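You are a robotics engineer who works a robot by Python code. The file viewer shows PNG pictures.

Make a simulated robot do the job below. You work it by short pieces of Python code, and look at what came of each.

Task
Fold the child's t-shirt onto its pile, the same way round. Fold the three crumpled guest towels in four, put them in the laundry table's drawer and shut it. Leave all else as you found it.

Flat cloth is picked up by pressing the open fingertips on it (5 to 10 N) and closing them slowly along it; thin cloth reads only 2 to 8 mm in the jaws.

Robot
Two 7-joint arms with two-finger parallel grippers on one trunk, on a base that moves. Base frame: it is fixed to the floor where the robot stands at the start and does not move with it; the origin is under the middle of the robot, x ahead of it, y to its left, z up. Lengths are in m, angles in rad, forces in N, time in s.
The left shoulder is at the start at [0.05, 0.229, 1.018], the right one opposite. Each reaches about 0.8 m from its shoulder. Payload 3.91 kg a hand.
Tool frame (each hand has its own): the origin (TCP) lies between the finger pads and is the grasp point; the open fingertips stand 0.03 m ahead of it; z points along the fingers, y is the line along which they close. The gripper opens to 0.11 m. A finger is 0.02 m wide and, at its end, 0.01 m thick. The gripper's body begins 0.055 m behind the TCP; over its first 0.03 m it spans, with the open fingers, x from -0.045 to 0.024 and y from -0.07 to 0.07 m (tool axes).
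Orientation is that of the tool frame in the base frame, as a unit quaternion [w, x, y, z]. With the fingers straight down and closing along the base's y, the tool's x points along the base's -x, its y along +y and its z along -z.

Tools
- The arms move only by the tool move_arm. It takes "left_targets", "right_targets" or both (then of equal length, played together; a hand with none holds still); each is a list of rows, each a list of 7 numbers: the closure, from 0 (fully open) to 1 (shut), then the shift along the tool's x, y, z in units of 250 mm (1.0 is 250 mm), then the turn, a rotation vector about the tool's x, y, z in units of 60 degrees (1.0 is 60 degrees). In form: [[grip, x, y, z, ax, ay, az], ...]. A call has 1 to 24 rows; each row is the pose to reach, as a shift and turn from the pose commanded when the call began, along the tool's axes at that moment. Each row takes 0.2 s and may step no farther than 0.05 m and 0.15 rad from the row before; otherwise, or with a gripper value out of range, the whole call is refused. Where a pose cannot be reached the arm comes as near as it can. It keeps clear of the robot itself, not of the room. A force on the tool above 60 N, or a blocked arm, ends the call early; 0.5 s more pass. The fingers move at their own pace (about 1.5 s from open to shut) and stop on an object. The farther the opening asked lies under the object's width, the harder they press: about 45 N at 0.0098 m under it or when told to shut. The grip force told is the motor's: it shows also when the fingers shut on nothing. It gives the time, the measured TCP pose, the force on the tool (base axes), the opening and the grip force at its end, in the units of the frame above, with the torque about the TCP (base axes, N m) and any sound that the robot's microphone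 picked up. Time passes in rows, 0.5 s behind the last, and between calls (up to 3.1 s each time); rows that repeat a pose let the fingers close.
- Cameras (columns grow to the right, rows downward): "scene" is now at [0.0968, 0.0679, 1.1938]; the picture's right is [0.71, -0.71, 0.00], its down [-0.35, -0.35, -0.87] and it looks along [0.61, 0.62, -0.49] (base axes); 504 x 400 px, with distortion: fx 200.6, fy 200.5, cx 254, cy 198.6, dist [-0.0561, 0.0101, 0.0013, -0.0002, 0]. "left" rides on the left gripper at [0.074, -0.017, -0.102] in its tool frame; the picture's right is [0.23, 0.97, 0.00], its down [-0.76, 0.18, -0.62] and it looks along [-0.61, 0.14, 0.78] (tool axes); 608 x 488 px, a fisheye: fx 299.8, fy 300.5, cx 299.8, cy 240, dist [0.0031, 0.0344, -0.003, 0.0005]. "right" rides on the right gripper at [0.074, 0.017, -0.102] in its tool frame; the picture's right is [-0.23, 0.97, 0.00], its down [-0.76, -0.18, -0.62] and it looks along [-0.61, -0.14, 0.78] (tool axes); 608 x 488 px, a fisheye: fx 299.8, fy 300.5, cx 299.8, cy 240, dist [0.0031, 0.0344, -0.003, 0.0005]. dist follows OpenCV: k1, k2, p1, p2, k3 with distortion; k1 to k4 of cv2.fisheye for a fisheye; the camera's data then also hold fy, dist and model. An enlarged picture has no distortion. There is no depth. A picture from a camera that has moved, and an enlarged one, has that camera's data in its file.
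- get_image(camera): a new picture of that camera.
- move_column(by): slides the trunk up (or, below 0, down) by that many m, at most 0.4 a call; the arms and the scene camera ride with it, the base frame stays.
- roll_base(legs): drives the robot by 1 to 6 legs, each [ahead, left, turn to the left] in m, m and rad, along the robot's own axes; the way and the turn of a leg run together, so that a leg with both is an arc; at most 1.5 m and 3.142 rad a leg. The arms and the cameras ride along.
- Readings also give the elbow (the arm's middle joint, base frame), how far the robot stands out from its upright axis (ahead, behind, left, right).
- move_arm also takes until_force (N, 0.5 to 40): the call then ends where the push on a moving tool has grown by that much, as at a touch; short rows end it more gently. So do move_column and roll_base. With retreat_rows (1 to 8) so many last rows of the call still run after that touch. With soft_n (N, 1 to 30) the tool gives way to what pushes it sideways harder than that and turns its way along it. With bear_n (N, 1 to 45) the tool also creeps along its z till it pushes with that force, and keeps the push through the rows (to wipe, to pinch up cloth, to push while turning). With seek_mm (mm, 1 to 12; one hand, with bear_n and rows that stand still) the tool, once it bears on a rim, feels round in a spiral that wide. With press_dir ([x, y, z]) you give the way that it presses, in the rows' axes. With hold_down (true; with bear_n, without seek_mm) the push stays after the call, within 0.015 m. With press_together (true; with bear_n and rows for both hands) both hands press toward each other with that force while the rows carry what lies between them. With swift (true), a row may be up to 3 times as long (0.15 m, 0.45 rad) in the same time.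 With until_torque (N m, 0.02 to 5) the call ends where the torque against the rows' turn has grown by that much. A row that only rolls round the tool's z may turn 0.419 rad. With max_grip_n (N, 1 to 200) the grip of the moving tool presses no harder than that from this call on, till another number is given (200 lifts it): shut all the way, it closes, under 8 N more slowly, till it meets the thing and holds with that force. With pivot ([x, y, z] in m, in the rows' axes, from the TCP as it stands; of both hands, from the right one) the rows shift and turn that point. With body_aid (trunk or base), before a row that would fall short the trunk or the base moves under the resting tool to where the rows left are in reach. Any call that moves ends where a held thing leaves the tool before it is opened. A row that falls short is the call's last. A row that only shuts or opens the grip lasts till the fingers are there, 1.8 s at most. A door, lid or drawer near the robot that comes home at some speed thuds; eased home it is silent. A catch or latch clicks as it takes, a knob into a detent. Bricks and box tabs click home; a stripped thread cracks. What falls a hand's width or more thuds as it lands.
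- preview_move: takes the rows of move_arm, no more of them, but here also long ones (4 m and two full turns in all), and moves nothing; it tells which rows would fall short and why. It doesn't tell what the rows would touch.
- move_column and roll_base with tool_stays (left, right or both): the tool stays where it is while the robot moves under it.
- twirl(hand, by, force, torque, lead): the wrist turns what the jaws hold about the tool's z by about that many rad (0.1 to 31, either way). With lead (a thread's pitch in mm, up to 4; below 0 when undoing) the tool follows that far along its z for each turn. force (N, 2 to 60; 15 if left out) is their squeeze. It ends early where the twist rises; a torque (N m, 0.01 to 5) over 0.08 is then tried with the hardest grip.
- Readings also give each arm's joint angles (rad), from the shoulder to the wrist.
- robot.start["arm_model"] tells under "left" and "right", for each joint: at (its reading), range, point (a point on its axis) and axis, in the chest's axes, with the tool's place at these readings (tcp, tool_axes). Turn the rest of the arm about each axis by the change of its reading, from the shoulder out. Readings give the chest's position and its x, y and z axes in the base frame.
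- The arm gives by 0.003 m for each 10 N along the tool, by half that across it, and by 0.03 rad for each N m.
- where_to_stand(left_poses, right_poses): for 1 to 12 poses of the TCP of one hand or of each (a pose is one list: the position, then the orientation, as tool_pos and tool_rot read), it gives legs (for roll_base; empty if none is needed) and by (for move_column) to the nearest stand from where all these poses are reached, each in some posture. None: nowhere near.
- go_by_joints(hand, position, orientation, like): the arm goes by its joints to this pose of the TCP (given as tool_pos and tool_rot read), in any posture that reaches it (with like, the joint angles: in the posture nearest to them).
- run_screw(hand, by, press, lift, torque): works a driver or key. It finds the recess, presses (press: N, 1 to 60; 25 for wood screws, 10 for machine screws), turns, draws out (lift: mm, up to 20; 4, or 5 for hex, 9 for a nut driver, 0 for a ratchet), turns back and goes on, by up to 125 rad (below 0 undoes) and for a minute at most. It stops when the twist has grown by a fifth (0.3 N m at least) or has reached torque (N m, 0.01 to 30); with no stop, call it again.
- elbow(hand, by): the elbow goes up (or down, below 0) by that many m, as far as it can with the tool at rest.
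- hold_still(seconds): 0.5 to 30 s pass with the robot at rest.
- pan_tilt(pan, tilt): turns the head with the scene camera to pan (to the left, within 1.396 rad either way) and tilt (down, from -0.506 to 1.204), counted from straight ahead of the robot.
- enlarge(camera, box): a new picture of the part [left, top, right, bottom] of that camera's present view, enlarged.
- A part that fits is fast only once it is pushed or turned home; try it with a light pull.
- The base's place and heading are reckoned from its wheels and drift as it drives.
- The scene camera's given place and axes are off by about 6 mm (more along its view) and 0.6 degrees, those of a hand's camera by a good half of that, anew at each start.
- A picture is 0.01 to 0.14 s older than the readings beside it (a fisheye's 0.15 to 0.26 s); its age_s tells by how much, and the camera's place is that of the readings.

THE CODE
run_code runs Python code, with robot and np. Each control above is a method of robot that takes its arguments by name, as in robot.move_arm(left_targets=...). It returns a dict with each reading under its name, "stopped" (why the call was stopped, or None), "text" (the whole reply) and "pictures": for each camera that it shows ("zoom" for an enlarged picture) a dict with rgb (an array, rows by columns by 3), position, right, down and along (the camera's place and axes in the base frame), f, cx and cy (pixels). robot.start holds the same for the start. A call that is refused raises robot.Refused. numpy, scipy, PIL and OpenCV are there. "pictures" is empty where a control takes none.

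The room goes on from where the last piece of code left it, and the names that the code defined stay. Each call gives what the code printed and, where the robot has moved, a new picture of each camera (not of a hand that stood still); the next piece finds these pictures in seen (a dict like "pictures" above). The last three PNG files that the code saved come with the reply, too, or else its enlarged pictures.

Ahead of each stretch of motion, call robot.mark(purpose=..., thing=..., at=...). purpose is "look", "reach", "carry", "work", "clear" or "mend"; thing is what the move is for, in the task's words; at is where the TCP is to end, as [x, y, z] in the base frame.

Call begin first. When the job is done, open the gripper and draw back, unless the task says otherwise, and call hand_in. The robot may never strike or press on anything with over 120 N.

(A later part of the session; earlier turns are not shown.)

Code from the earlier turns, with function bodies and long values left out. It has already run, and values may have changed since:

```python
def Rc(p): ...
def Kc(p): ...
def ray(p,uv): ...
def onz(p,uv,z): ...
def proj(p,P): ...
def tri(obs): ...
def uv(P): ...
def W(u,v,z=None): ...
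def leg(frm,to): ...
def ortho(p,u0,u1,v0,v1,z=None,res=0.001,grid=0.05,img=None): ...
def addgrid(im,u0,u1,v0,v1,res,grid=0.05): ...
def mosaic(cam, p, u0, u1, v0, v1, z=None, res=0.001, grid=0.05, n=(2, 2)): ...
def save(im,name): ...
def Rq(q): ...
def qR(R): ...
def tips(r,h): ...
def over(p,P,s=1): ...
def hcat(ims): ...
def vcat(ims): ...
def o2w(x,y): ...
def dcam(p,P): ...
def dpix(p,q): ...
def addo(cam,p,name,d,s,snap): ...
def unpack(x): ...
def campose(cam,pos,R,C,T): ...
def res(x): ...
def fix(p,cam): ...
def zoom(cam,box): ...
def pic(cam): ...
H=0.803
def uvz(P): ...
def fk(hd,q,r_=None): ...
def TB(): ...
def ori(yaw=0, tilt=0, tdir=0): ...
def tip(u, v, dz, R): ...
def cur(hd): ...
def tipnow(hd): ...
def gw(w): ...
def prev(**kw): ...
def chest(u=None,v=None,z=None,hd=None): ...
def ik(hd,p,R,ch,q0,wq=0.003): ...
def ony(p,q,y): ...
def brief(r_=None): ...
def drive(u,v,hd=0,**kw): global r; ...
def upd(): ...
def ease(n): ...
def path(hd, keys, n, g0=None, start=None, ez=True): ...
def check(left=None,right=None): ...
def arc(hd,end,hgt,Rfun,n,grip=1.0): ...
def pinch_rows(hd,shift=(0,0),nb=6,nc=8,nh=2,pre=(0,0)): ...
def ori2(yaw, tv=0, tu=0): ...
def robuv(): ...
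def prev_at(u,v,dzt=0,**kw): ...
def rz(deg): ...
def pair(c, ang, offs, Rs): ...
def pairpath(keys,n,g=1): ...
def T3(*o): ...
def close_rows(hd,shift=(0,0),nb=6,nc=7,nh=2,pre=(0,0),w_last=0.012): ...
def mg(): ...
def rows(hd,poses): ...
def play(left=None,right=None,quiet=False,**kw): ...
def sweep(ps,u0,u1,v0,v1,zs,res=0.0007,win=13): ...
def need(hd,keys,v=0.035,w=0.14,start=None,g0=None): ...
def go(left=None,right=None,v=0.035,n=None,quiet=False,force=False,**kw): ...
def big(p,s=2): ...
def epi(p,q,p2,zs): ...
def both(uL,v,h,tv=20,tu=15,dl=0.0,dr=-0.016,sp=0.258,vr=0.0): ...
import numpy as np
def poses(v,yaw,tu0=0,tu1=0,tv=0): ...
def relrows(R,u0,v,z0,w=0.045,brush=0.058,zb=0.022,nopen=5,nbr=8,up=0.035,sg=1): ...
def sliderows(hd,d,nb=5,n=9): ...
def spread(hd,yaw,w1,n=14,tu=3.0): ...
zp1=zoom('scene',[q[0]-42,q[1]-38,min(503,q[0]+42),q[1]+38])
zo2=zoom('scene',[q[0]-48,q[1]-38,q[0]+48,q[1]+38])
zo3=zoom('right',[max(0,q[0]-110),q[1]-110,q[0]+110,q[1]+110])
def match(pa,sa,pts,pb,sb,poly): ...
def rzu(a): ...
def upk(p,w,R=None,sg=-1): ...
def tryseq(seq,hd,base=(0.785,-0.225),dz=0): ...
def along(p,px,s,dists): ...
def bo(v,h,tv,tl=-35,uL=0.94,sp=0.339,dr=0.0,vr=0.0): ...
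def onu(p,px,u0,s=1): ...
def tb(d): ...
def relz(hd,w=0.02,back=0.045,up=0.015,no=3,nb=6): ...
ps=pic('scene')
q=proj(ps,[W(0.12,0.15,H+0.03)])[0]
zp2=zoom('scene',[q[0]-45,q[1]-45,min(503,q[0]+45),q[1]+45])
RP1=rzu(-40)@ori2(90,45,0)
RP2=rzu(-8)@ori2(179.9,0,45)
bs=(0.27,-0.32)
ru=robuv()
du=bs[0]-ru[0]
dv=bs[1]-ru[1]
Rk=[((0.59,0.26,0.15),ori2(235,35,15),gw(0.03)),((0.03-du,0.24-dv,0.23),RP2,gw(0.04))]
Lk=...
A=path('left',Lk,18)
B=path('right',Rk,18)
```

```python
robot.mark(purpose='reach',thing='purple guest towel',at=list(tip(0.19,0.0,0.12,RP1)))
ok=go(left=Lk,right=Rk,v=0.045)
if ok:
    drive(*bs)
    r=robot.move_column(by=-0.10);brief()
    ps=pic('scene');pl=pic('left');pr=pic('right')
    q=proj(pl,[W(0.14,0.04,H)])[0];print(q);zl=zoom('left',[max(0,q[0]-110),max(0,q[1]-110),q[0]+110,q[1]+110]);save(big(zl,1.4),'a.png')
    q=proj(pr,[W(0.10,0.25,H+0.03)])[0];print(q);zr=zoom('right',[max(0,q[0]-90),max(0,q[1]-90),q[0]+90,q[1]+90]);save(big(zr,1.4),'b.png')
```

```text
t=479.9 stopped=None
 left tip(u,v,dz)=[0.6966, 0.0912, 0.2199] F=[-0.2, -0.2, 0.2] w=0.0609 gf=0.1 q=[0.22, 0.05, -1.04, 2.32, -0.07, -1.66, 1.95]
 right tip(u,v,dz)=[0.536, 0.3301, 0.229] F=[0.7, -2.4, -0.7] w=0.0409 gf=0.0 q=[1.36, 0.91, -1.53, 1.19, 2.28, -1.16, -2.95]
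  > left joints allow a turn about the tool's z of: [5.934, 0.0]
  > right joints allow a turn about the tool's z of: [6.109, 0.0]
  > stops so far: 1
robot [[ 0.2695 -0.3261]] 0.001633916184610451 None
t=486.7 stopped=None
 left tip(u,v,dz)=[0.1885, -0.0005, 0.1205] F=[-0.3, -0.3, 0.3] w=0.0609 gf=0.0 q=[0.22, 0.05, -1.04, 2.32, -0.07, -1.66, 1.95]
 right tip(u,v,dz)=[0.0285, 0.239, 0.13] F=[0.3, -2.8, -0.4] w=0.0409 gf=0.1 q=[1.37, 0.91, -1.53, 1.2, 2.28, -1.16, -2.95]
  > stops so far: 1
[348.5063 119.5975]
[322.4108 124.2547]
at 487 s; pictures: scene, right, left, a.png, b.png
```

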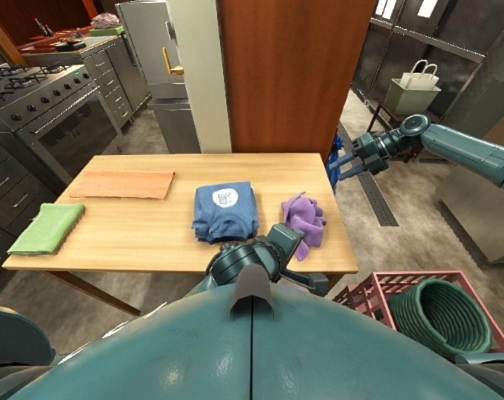

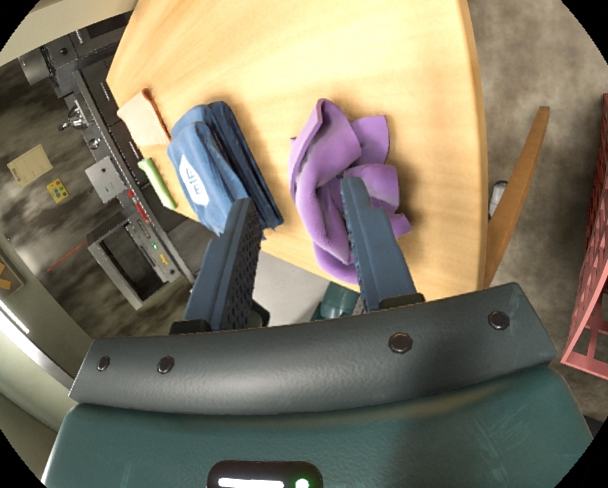

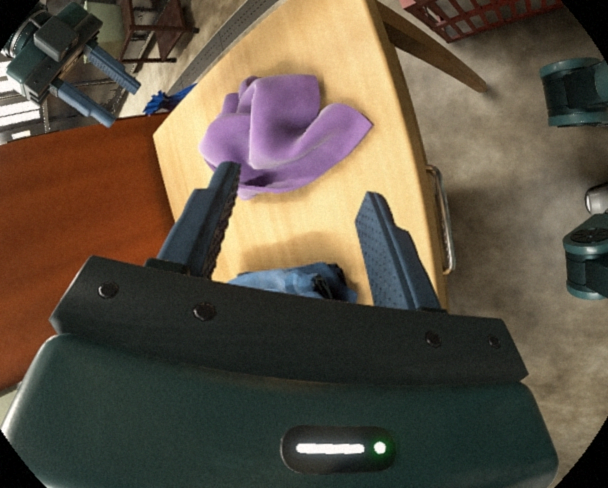

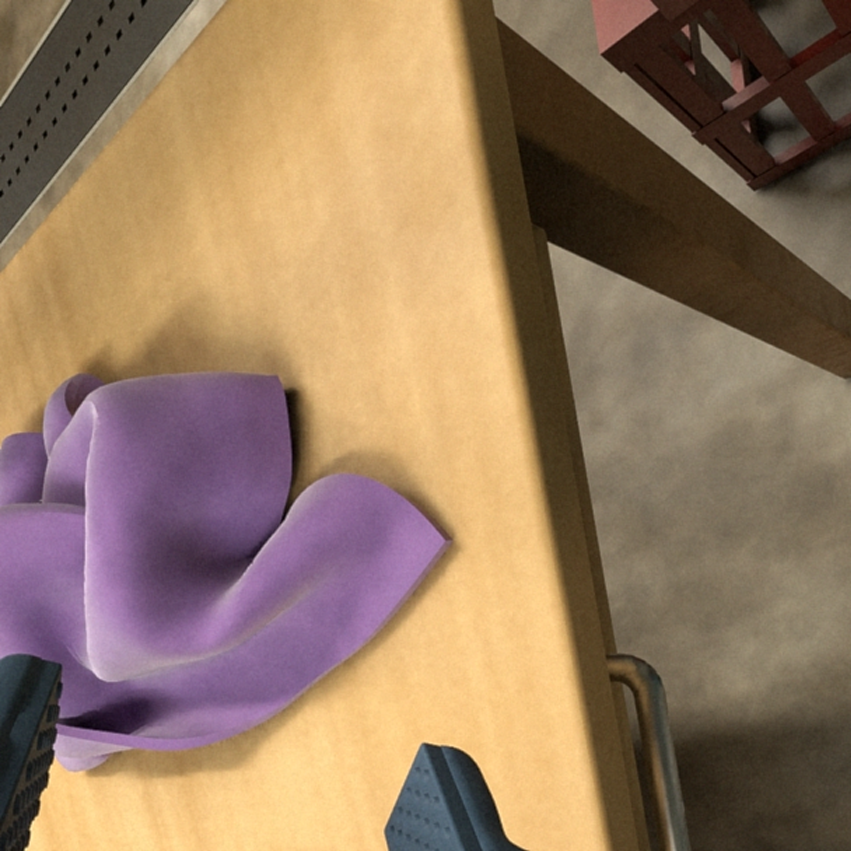

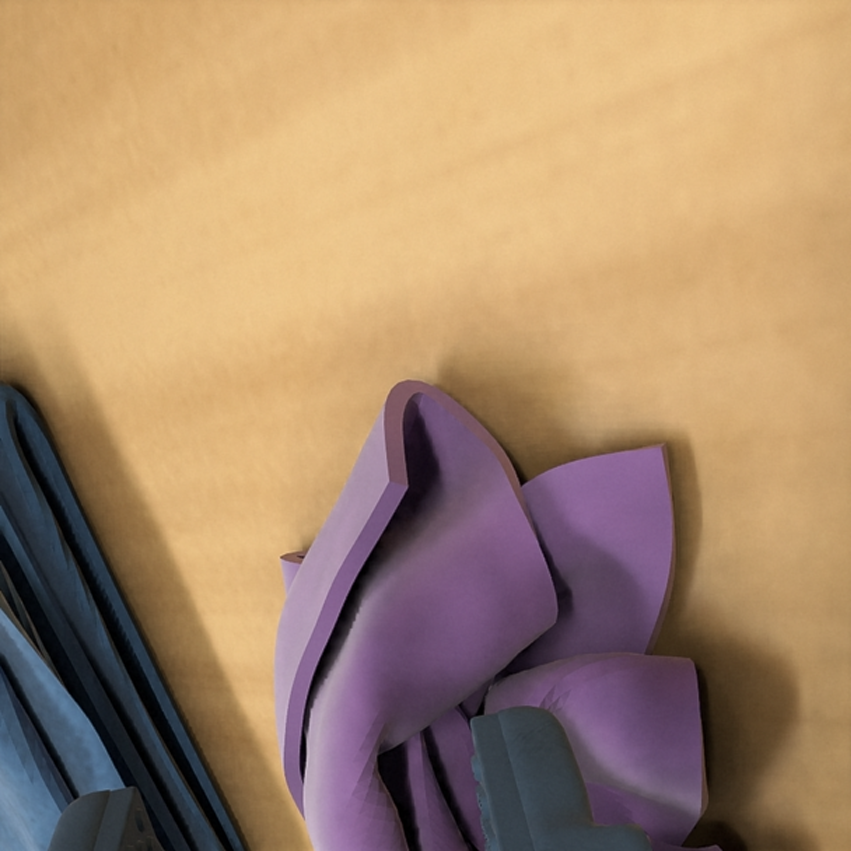

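```python
for nm,p_,z in [('P1',(449,542),0.003),('s1',(400,600),0.003),('s2',(340,660),0.003),('l1',(410,500),0.004),('l2',(370,478),0.010),('edge1',(462,30),0),('edge2',(520,400),0),('edge3',(583,760),0)]:
    print(nm,np.round(uvz(onz(zl,np.array([p_])/1.4,H+z))[0][:2],4))
q=proj(ps,[W(0.10,0.22,H+0.02)])[0];zs=zoom('scene',[q[0]-28,q[1]-24,q[0]+28,q[1]+24]);save(big(zs,2),'a.png')
T3((zr,(397,483),1.4),(zp1,(337,112),1.5))
match(zr,1.4,[(370,522),(335,585),(305,660)],zp1,1.5,[(337,112),(333,150),(327,200),(323,280),(318,350)])
match(zr,1.4,[(386,440),(388,400),(410,380)],zp1,1.5,[(337,110),(290,112),(250,120),(232,135),(228,160)])
print(uvz(zl['position'])[0]-[0,0,H],uvz(zr['position'])[0]-[0,0,H])
zh=zoom('left',[390,150,500,290]);save(big(zh,1.3),'b.png')
```

```text
P1 [0.1525 0.0159]
s1 [0.1627 0.035 ]
s2 [0.1739 0.0611]
l1 [0.1382 0.0243]
l2 [0.1295 0.0313]
edge1 [ 0.0469 -0.0118]
edge2 [ 0.1264 -0.009 ]
edge3 [ 0.2184 -0.0076]
[0.0997 0.2544 0.0324] [0.001 0.001]
(370, 522) [336. 122.] [0.1082 0.2469 0.0346] [0.0001 0.0001]
(335, 585) [334. 137.] [0.1212 0.2347 0.0386] [0. 0.]
(305, 660) [332. 162.] [0.1376 0.2172 0.0416] [0. 0.]
(386, 440) [229. 151.] [0.1278 0.2562 0.0048] [0. 0.]
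(388, 400) [233. 134.] [0.1217 0.2651 0.0068] [0. 0.]
(410, 380) [276. 115.] [0.1046 0.2695 0.0156] [0. 0.]
[ 0.1841 -0.106   0.2236] [-0.0815  0.3     0.204 ]
at 487 s; pictures: a.png, b.png
```

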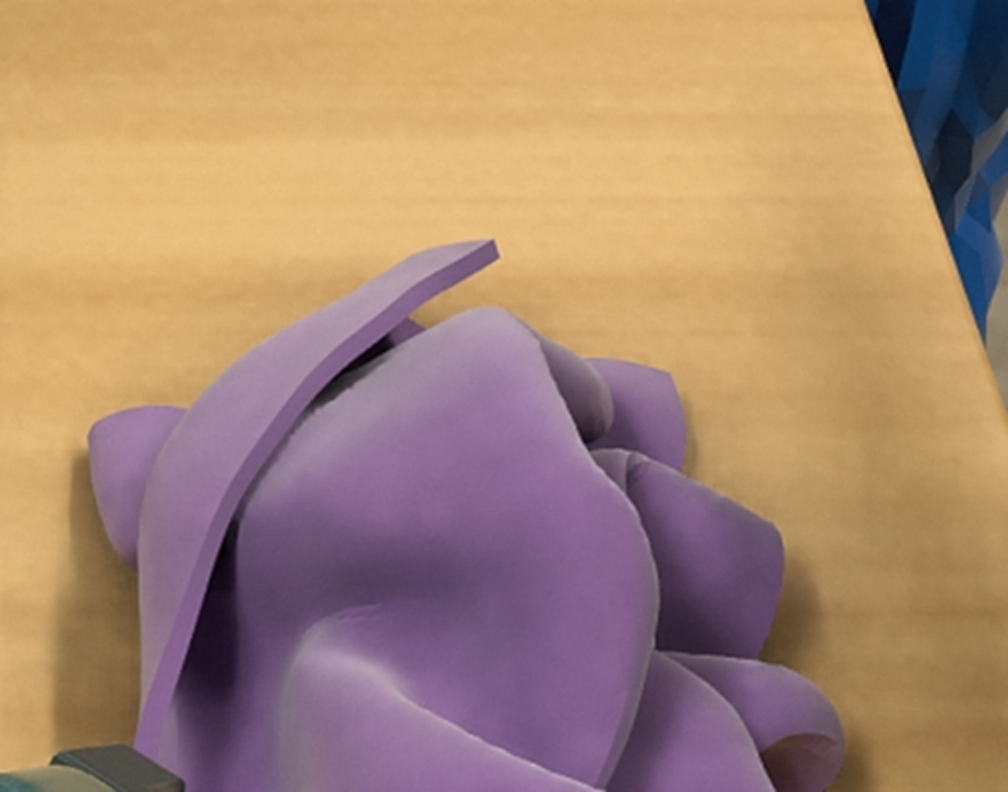

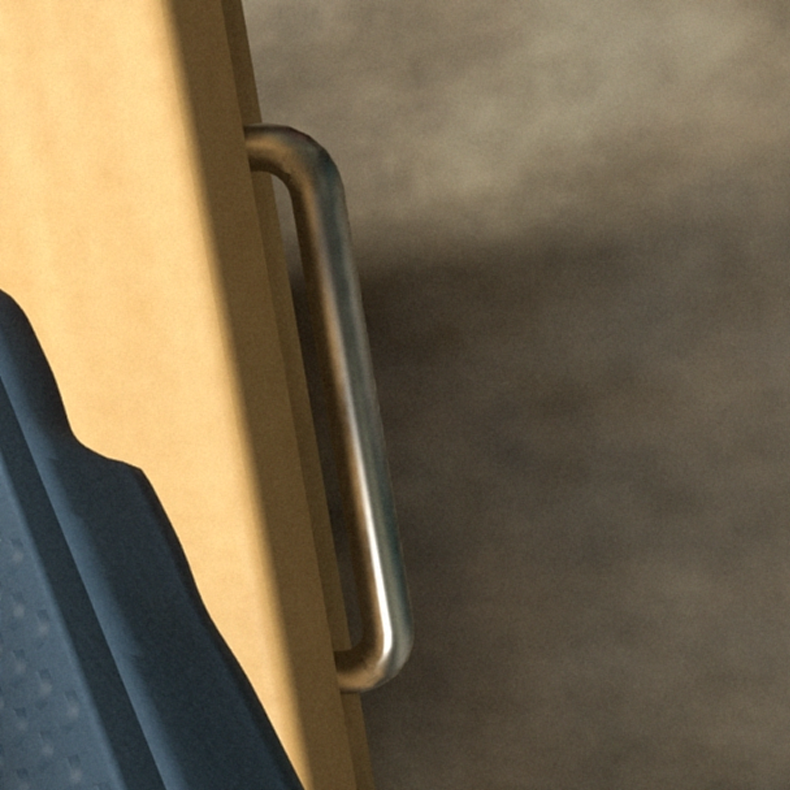

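```python
def upk2(p,w,R):
    y=tb(R[:,1]);y=y if y[2]>0 else -y
    return (np.array(p,float)-y*w/2,R,gw(w))
for az,tl in [(-25,40),(-30,38),(-35,35),(-40,35),(-40,30)]:
    R=rzu(az)@ori2(90,tl,0)
    dvv=0.040+0.0085+0.01*np.sin(np.radians(-az))+0.004
    w=dvv/np.cos(np.radians(az))/np.cos(np.radians(tl))
    ks=[upk2((0.147,0.03,0.06),w,R),upk2((0.147,0.04,0.016),w,R),upk2((0.147,0.04,0.002),w,R),upk2((0.152,0.015,0.002),w*0.85,R),upk2((0.158,-0.017,0.002),0.04,R),upk2((0.159,-0.02,0.003),0.004,R)]
    print(az,tl,round(w,3),robot.preview_move(left_targets=rows('left',[(tip(*k[0],R),R,k[2]) for k in ks]))['text'])
```

```text
-25 40 0.082 every row is in reach
-30 38 0.084 every row is in reach
-35 35 0.087 every row is in reach
-40 35 0.094 every row is in reach
-40 30 0.089 every row is in reach
at 487 s; pictures: scene
```

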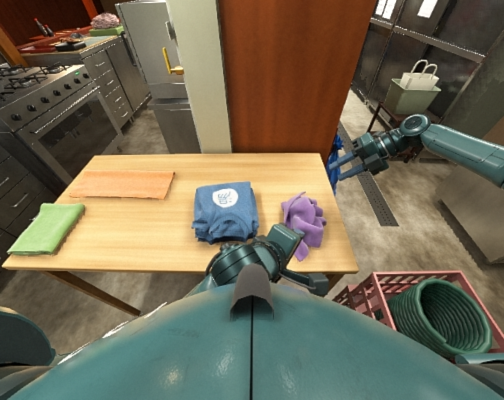

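```python
RP1=rzu(-30)@ori2(90,40,0);w=0.088
robot.mark(purpose='reach',thing='purple guest towel',at=list(tip(0.158,-0.02,0.003,RP1)))
ok=go(left=[upk2((0.152,0.028,0.07),w,RP1),upk2((0.147,0.040,0.013),w,RP1)],n=9)
if ok:
    pl=pic('left');zl=zoom('left',[150,80,450,380]);save(big(zl,1.4),'a.png')
```

```text
t=489.0 stopped=None
 left tip(u,v,dz)=[0.1643, 0.0104, -0.0164] F=[0.0, -0.2, 0.4] w=0.0878 gf=0.1 q=[0.22, 0.1, -1.2, 1.92, -0.22, -1.37, 2.28]
 right tip(u,v,dz)=[0.0283, 0.2386, 0.1292] F=[0.7, -2.6, -0.6] w=0.0409 gf=0.0 q=[1.36, 0.91, -1.53, 1.19, 2.28, -1.16, -2.95]
  > left joints allow a turn about the tool's z of: [6.283, 0.0]
  > stops so far: 1
at 489 s; pictures: scene, left, a.png
```

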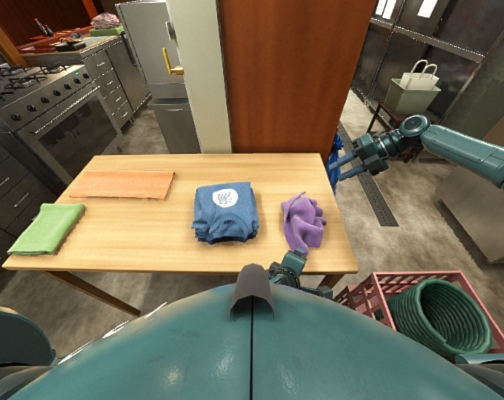

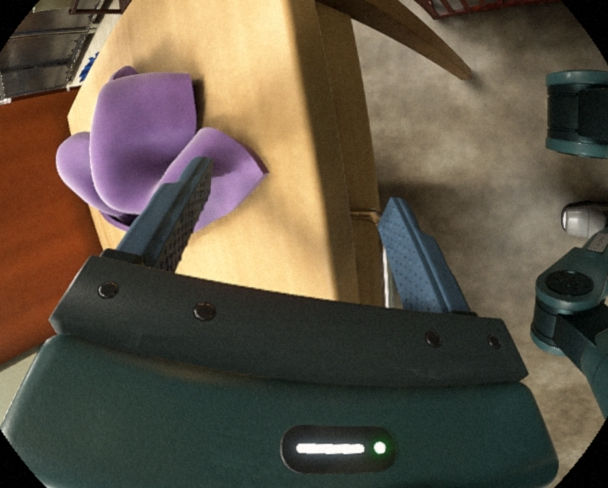

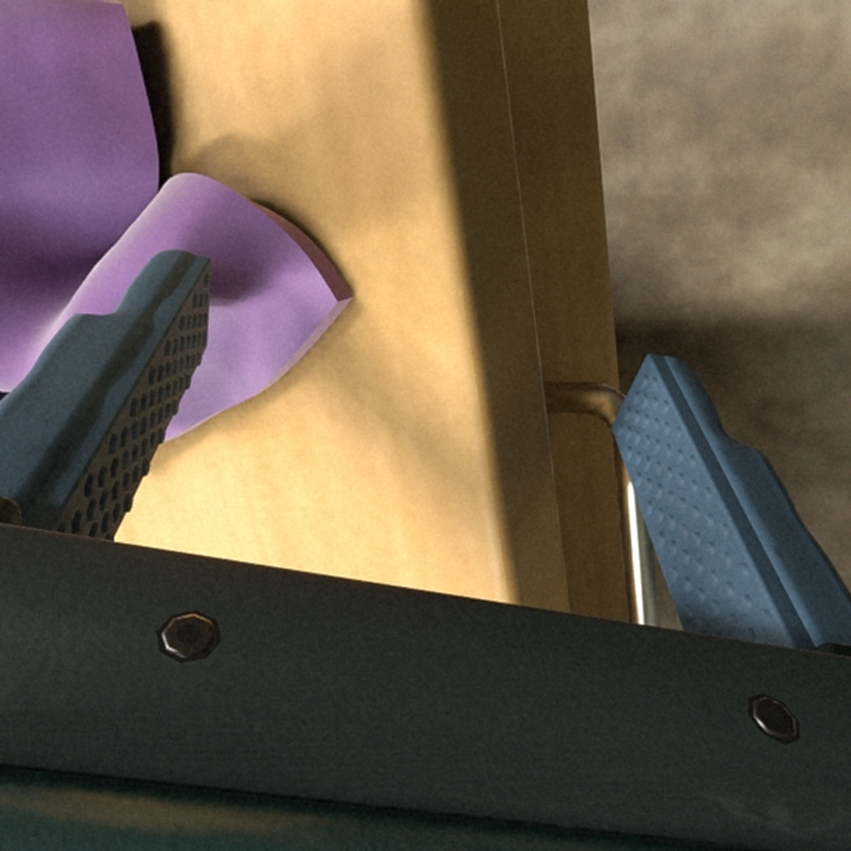

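```python
zl_h=zl
print(np.round(uvz(onz(zl,np.array([(350,297),(430,50),(470,300),(505,560)])/1.4,H+0.001))[:,:2],4))
k=upk2((0.148,0.041,-0.005),w,RP1)
play(path('left',[k],6,ez=False),None,until_force=3,quiet=True)
y=tb(RP1[:,1]);y=y if y[2]>0 else -y
up0=tipnow('left')+y*w/2;print(up0,r['stopped']);z0=up0[2]-0.0003
ks=[upk2((0.151,0.018,z0),0.078,RP1),upk2((0.156,-0.012,z0),0.04,RP1)]
A=path('left',ks,10);check(A,None);play(A,None)
zl=zoom('left',[190,70,410,290]);save(big(zl,1.4),'a.png')
```

```text
[[ 0.1502  0.0117]
 [ 0.1165 -0.0154]
 [ 0.1525 -0.0155]
 [ 0.2001 -0.0142]]
[ 0.1471  0.0409 -0.0013] stopped in row 6 (left hand): the force on the tool changed by as much as was asked; the commanded pose now lies on the row's line, as far along as the tool got
every row is in reach
t=493.5 stopped=None
 left tip(u,v,dz)=[0.1645, -0.0248, -0.014] F=[0.4, 0.1, 2.6] w=0.0399 gf=1.7 q=[0.22, 0.13, -1.32, 1.98, -0.25, -1.44, 2.4]
 right tip(u,v,dz)=[0.0284, 0.2386, 0.1293] F=[0.4, -2.0, -0.6] w=0.0409 gf=0.1 q=[1.36, 0.91, -1.53, 1.19, 2.28, -1.16, -2.95]
  > left joints allow a turn about the tool's z of: [6.283, 0.0]
  > stops so far: 1
at 493 s; pictures: scene, left, a.png
```

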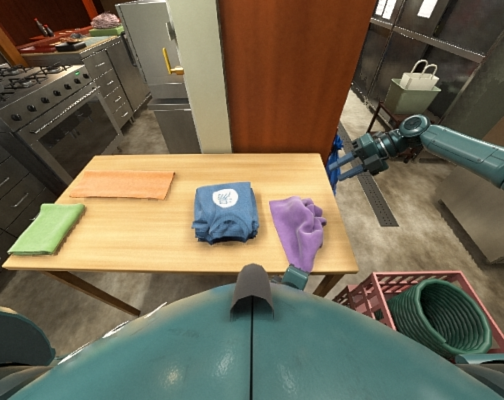

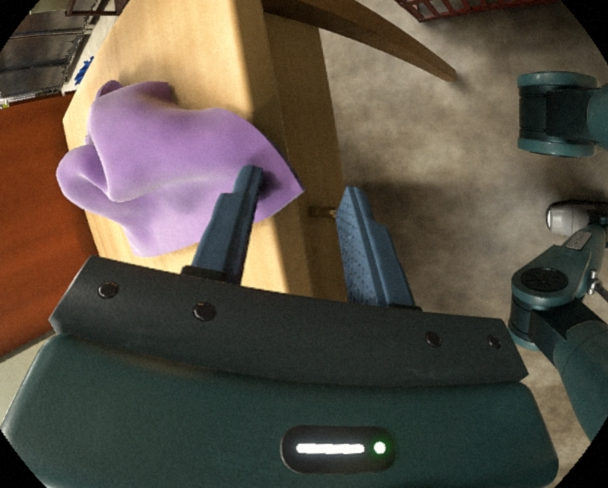

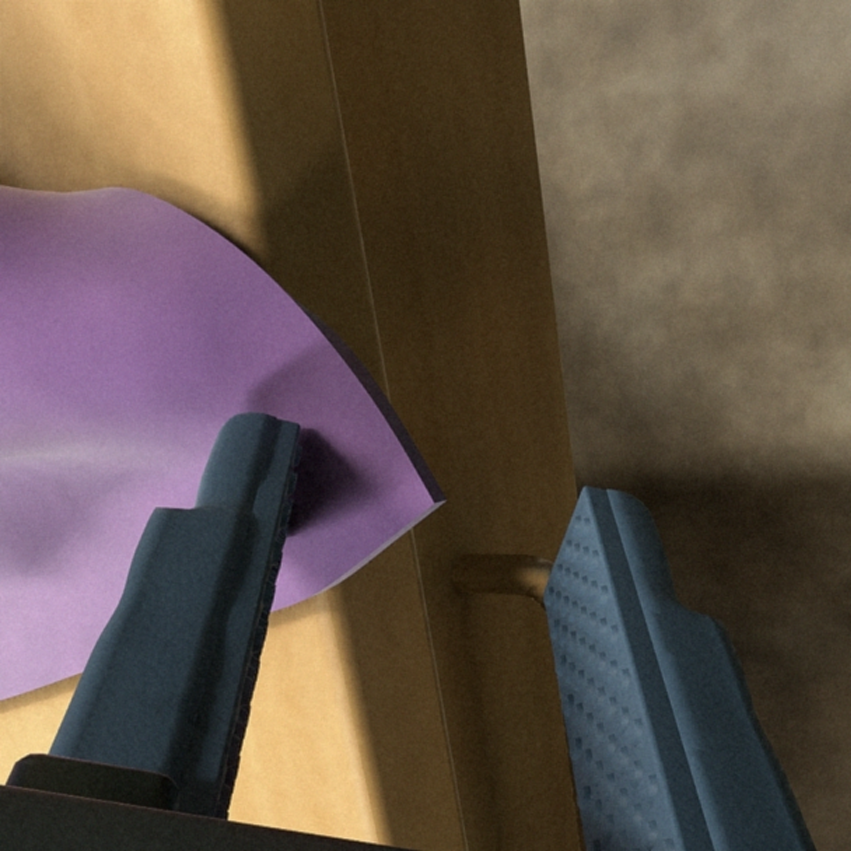

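```python
A=[]
for w_,vv,zz in [(0.036,-0.015,z0),(0.028,-0.018,z0),(0.02,-0.0195,z0+0.0005),(0.012,-0.020,z0+0.001),(0.004,-0.020,z0+0.0015)]:
    k=upk2((0.157,vv,zz),w_,RP1);A.append((tip(*k[0],RP1),RP1,k[2]))
A+=[(A[-1][0],RP1,1.0)]*4
check(A,None);play(A,None,max_grip_n=mg())
ps=pic('scene');pr=pic('right')
q=proj(ps,[W(0.13,0.17,H+0.02)])[0];zs=zoom('scene',[q[0]-40,q[1]-32,q[0]+40,q[1]+32]);save(big(zs,2),'a.png')
q=proj(pr,[W(0.13,0.2,H+0.03)])[0];print(q);zr=zoom('right',[max(0,q[0]-90),max(0,q[1]-90),q[0]+90,q[1]+90]);save(big(zr,1.4),'b.png')
zl=zoom('left',[30,40,380,320]);save(big(zl,1.4),'c.png')
```

```text
every row is in reach
t=495.7 stopped=None
 left tip(u,v,dz)=[0.1573, -0.0218, -0.0022] F=[-0.4, -0.2, 0.1] w=0.0000 gf=34.8 q=[0.27, 0.1, -1.34, 1.99, -0.23, -1.48, 2.41]
 right tip(u,v,dz)=[0.0284, 0.2387, 0.1293] F=[0.5, -1.9, -0.6] w=0.0409 gf=0.0 q=[1.36, 0.91, -1.53, 1.19, 2.28, -1.16, -2.95]
  > left joints allow a turn about the tool's z of: [6.283, 0.0]
  > stops so far: 1
[314.9508 175.4972]
at 496 s; pictures: scene, left, a.png, b.png, c.png
```

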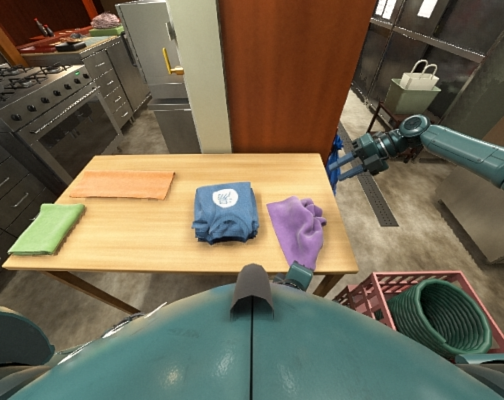

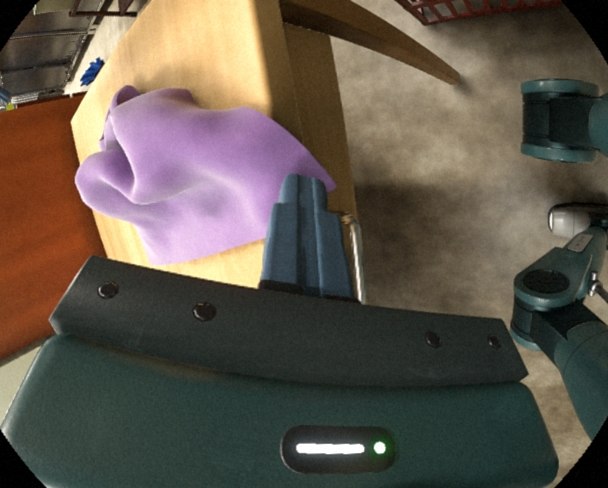

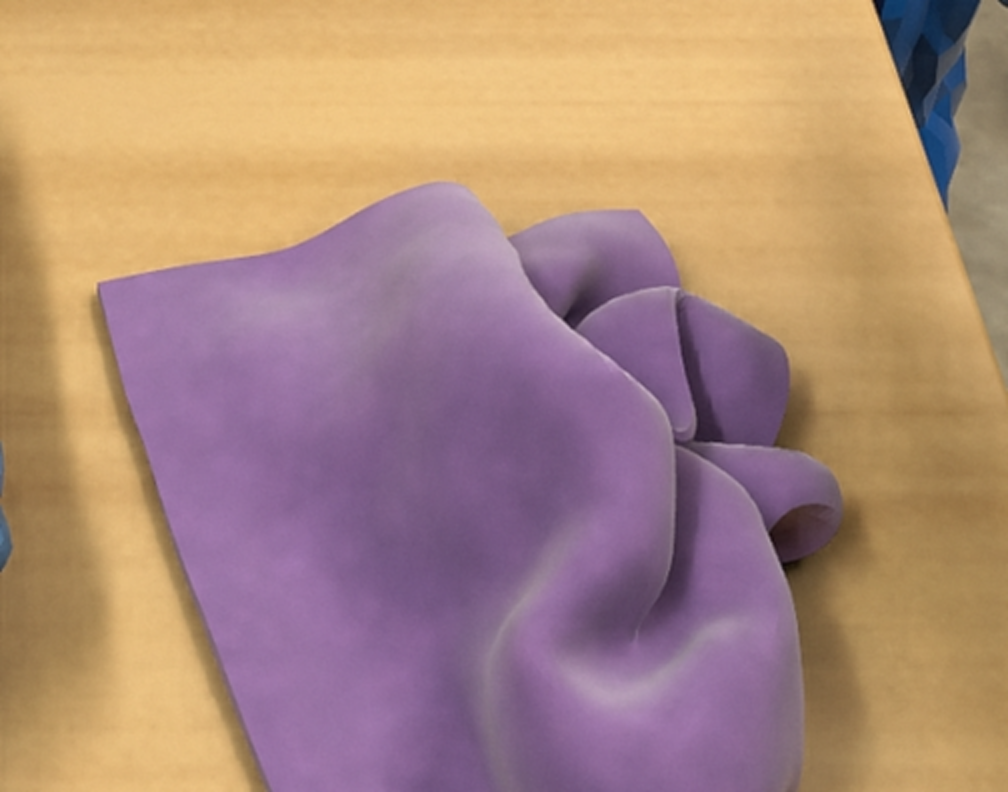

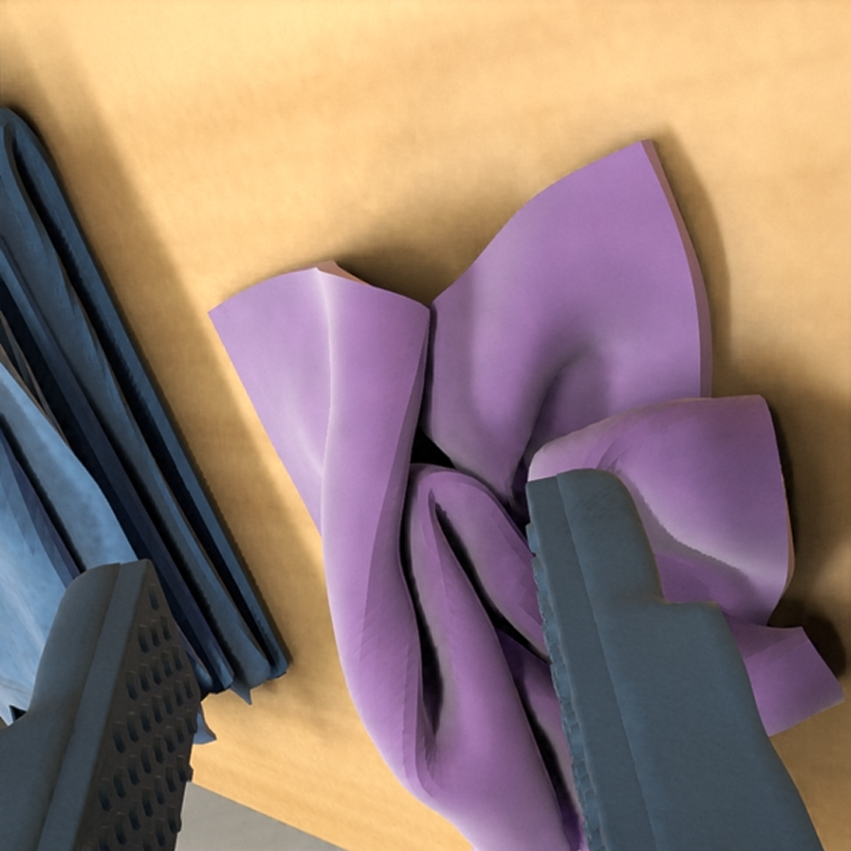

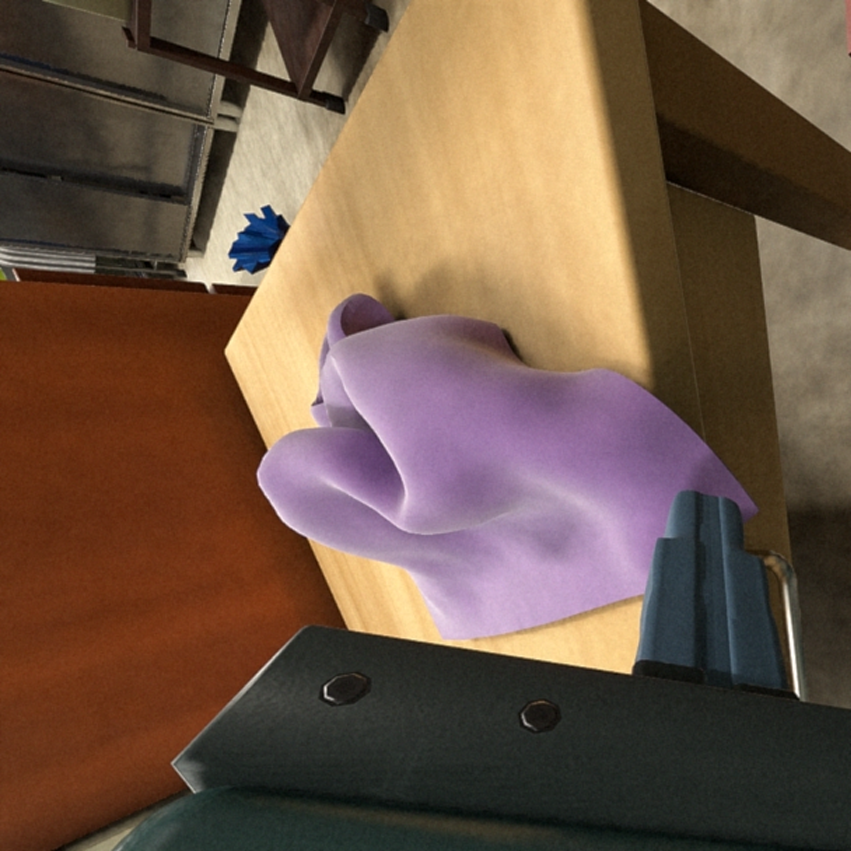

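```python
zl2=zoom('left',[240,120,400,280]);save(big(zl2,1.4),'a.png')
print('cam',uvz(zl2['position'])[0]-[0,0,H])
for x in along(zl,(759,512),1.4,np.arange(0.14,0.19,0.005)): print(np.round(x,4))
print('P2',np.round(uvz(onz(zs,np.array([(99,284),(290,250),(180,560),(270,790)])/2,H+0.004))[:,:2],4))
print('P2 r',np.round(uvz(onz(zr,np.array([(209,313),(315,265),(320,525)])/1.4,H+0.004))[:,:2],4))
```

```text
cam [ 0.1302 -0.1167  0.1074]
[ 0.156  -0.0403 -0.0071]
[ 0.1569 -0.0376 -0.0112]
[ 0.1579 -0.0349 -0.0153]
[ 0.1588 -0.0321 -0.0193]
[ 0.1597 -0.0294 -0.0234]
[ 0.1606 -0.0267 -0.0275]
[ 0.1616 -0.024  -0.0316]
[ 0.1625 -0.0212 -0.0357]
[ 0.1634 -0.0185 -0.0398]
[ 0.1643 -0.0158 -0.0439]
P2 [[0.232  0.2252]
 [0.1775 0.2371]
 [0.2154 0.1335]
 [0.1984 0.0686]]
P2 r [[0.2294 0.2291]
 [0.1761 0.2391]
 [0.2143 0.1629]]
at 496 s; pictures: a.png
```

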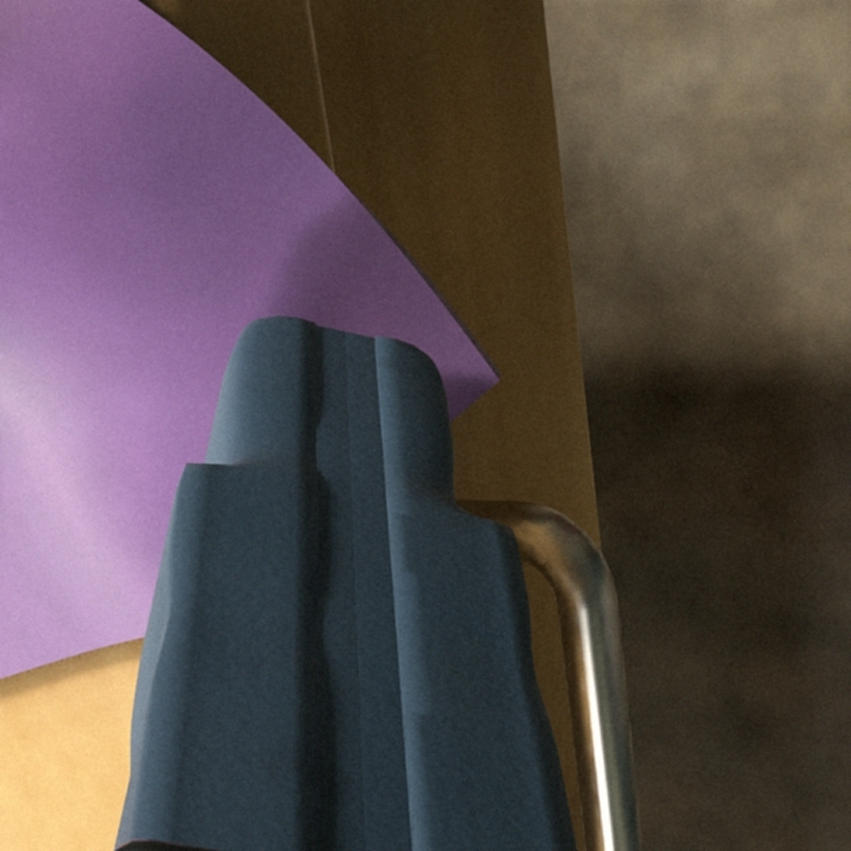

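```python
RP1b=rzu(-46)@ori2(90,60,0);zt=tb(RP1b[:,2]);print(zt)
M=np.array([0.150,-0.023,-0.013]);w=0.046
pre=M-np.array([zt[0],zt[1],0])/np.linalg.norm(zt[:2])*0.028+[0,0,0.002]
t0=tipnow('left');z1=tb(RP1[:,2])
ks=[(t0-0.014*z1,RP1,gw(0.01)),(pre,RP1b,gw(w))]
A=path('left',ks,8)
print(robot.preview_move(left_targets=rows('left',A+[(tip(*M,RP1b),RP1b,gw(w))]))['text'])
robot.mark(purpose='mend',thing='purple guest towel',at=list(tip(*M,RP1b)))
ok=go(left=ks,n=8)
if ok:
    zl3=zoom('left',[190,70,410,290]);save(big(zl3,1.4),'a.png')
```

```text
[-0.623   0.6016 -0.5   ]
every row is in reach
t=497.7 stopped=None
 left tip(u,v,dz)=[0.1703, -0.0424, -0.011] F=[-0.3, -0.2, 0.1] w=0.0458 gf=0.0 q=[0.23, 0.42, -1.46, 2.05, -0.5, -0.89, 2.52]
 right tip(u,v,dz)=[0.0283, 0.2386, 0.1293] F=[0.5, -2.0, -0.6] w=0.0409 gf=0.0 q=[1.37, 0.91, -1.53, 1.19, 2.28, -1.16, -2.95]
  > left joints allow a turn about the tool's z of: [6.283, 0.0]
  > stops so far: 1
at 498 s; pictures: scene, left, a.png
```

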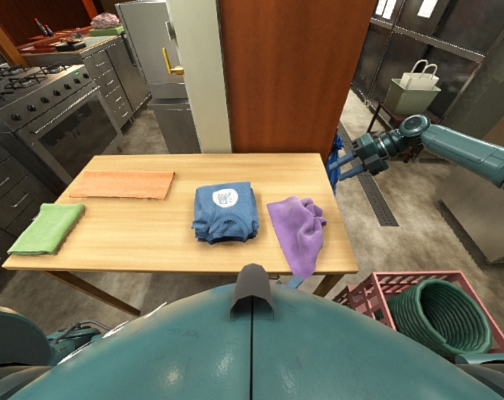

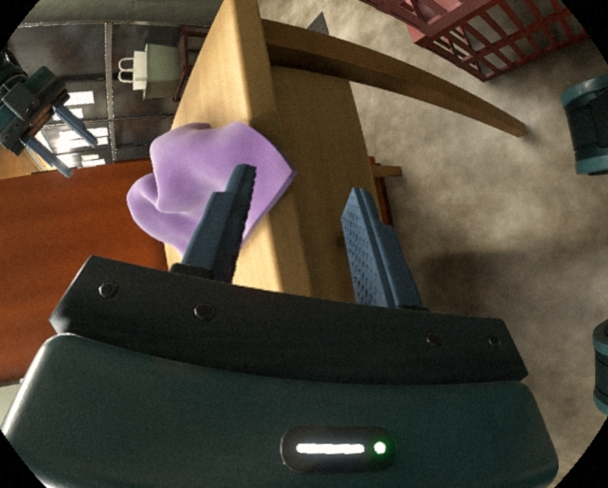

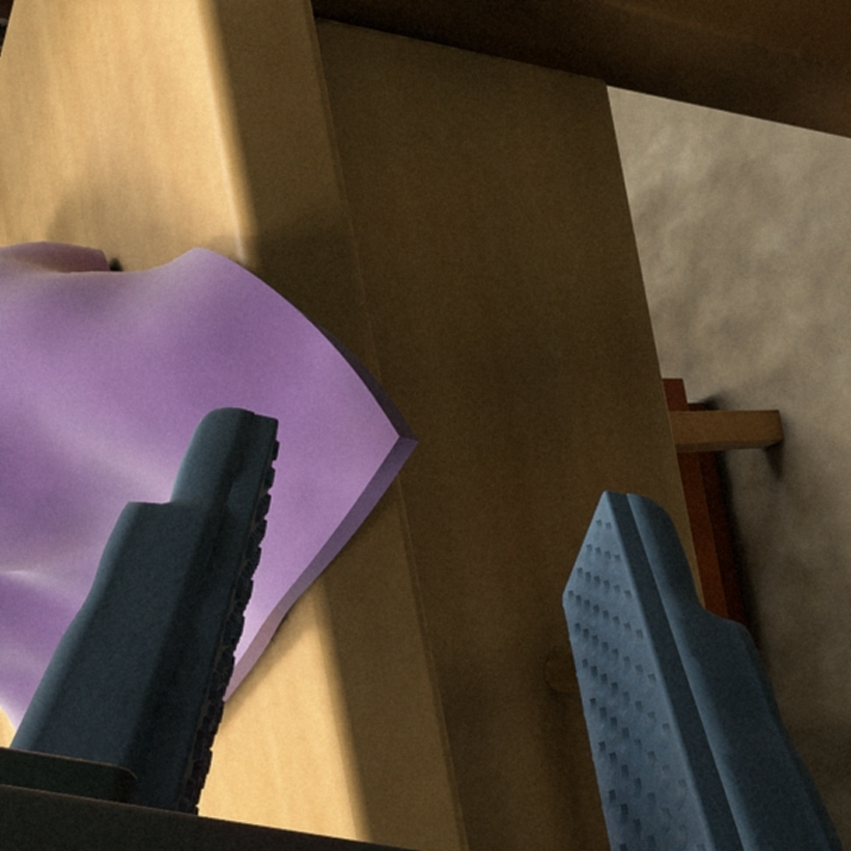

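```python
zs3=zoom('scene',[285,255,330,295]);save(big(zs3,1.5),'a.png')
for x in along(zl3,(408,437),1.4,np.arange(0.125,0.16,0.005)): print(np.round(x,4),proj(zs3,[W(x[0],x[1],H+x[2])])[0]*1.5)
```

```text
[ 0.1652 -0.0625  0.0025] [239.5205 546.7197]
[ 0.1639 -0.0584 -0.0001] [240.5967 526.3406]
[ 0.1627 -0.0543 -0.0027] [241.653  506.3383]
[ 0.1615 -0.0502 -0.0054] [242.69   486.7025]
[ 0.1603 -0.0461 -0.008 ] [243.7081 467.4233]
[ 0.1591 -0.042  -0.0106] [244.7079 448.491 ]
[ 0.1579 -0.038  -0.0132] [245.6899 429.8963]
[ 0.1567 -0.0339 -0.0158] [246.6545 411.6303]
at 498 s; pictures: a.png
```

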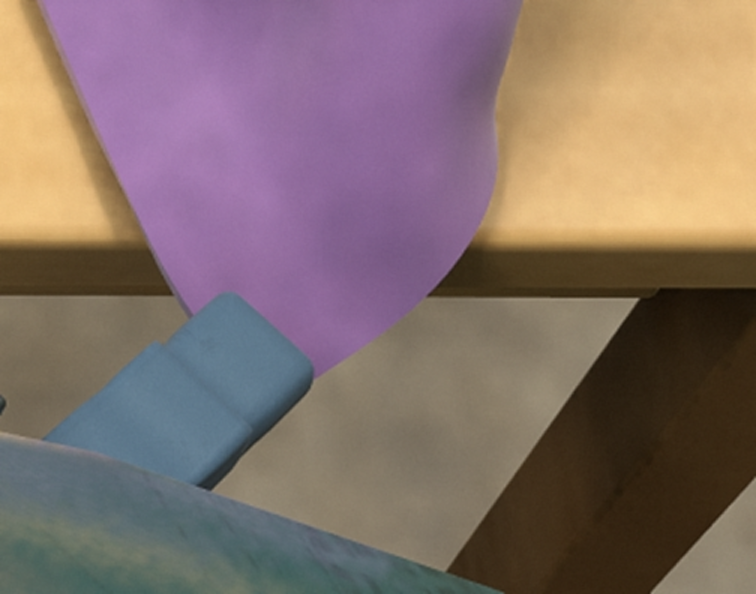

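```python
M=np.array([0.149,-0.0215,-0.003]);w=0.046
A=path('left',[((0.158,-0.030,-0.010),RP1b,gw(w)),(M-[0,0,0.004],RP1b,gw(w))],5)
for i in range(5):
    f=(i+1)/5;A.append((tip(*(M-[0,0,0.004*(1-f)]),RP1b),RP1b,gw(w*(1-f)+0.004*f)))
A+=[(A[-1][0],RP1b,1.0)]*4
check(A,None);play(A,None,max_grip_n=mg())
zl3=zoom('left',[190,70,410,290]);save(big(zl3,1.2),'a.png')
zs3=zoom('scene',[285,255,330,295]);save(big(zs3,1.2),'b.png')
```

```text
every row is in reach
t=501.8 stopped=None
 left tip(u,v,dz)=[0.1489, -0.0218, -0.0025] F=[-0.3, -0.4, 0.4] w=0.0028 gf=44.9 q=[0.3, 0.34, -1.45, 2.0, -0.42, -0.92, 2.48]
 right tip(u,v,dz)=[0.0284, 0.2387, 0.1292] F=[0.5, -2.0, -0.6] w=0.0409 gf=0.0 q=[1.37, 0.91, -1.53, 1.2, 2.28, -1.16, -2.95]
  > left joints allow a turn about the tool's z of: [6.283, -0.349]
  > stops so far: 1
at 502 s; pictures: scene, left, a.png, b.png
```

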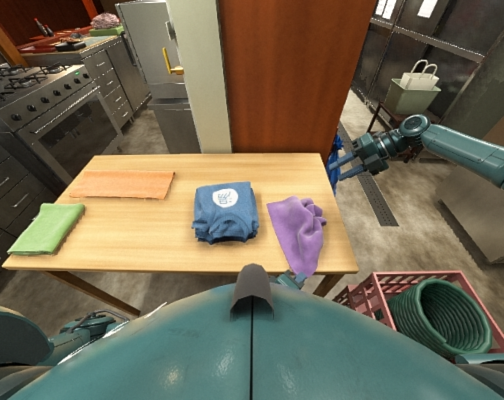

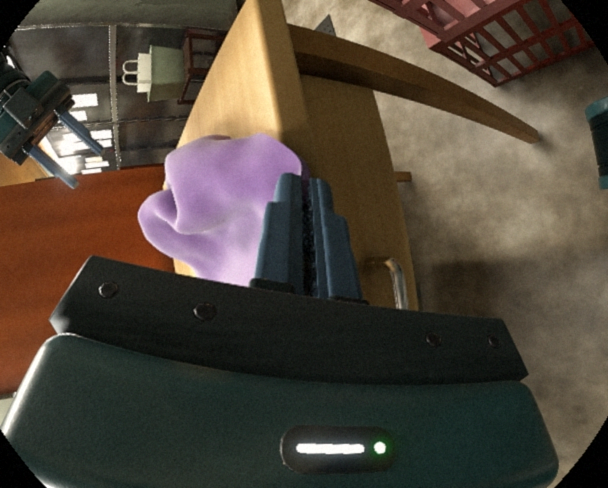

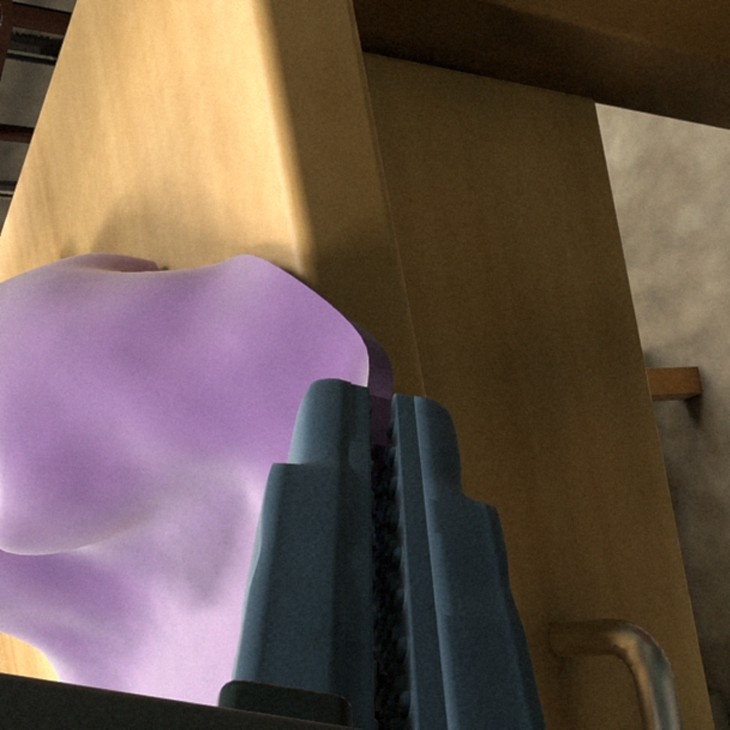

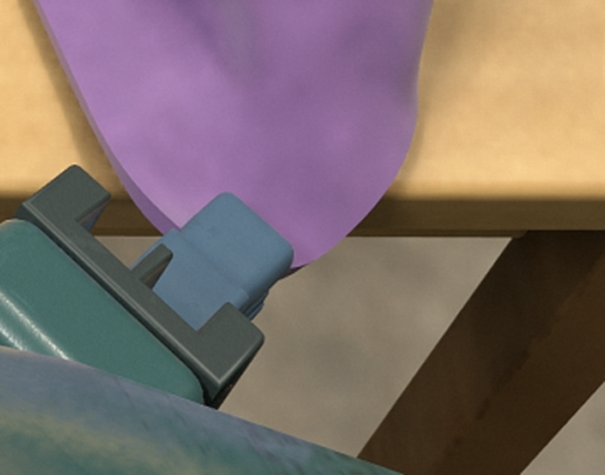

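```python
RP2b=rzu(11.5)@ori2(90,0,15);g=gw(0.032)
robot.mark(purpose='reach',thing='purple guest towel',at=list(tip(0.215,0.209,0.002,RP2b)))
ok=go(right=[((0.14,0.215,0.11),ori2(130,0,25),g),((0.213,0.209,0.022),RP2b,g)],v=0.035)
if ok:
    pr=pic('right');save(hcat([mosaic('right',pr,0.14,0.30,0.13,0.29,z=H+0.003,res=0.0003,grid=0.02,n=(1,1)),zoom('right',[170,70,430,330])['rgb'][:534]]),'a.png')
```

```text
t=504.9 stopped=None
 left tip(u,v,dz)=[0.1489, -0.0219, -0.0029] F=[-0.6, -0.1, 1.1] w=0.0028 gf=45.3 q=[0.3, 0.34, -1.45, 2.0, -0.43, -0.92, 2.48]
 right tip(u,v,dz)=[0.2133, 0.2095, 0.022] F=[0.7, -1.2, 0.0] w=0.0318 gf=0.1 q=[1.51, 0.32, -1.97, 1.19, 1.93, -1.01, -1.03]
  > right joints allow a turn about the tool's z of: [4.189, -1.92]
  > stops so far: 1
at 505 s; pictures: scene, right, a.png
```

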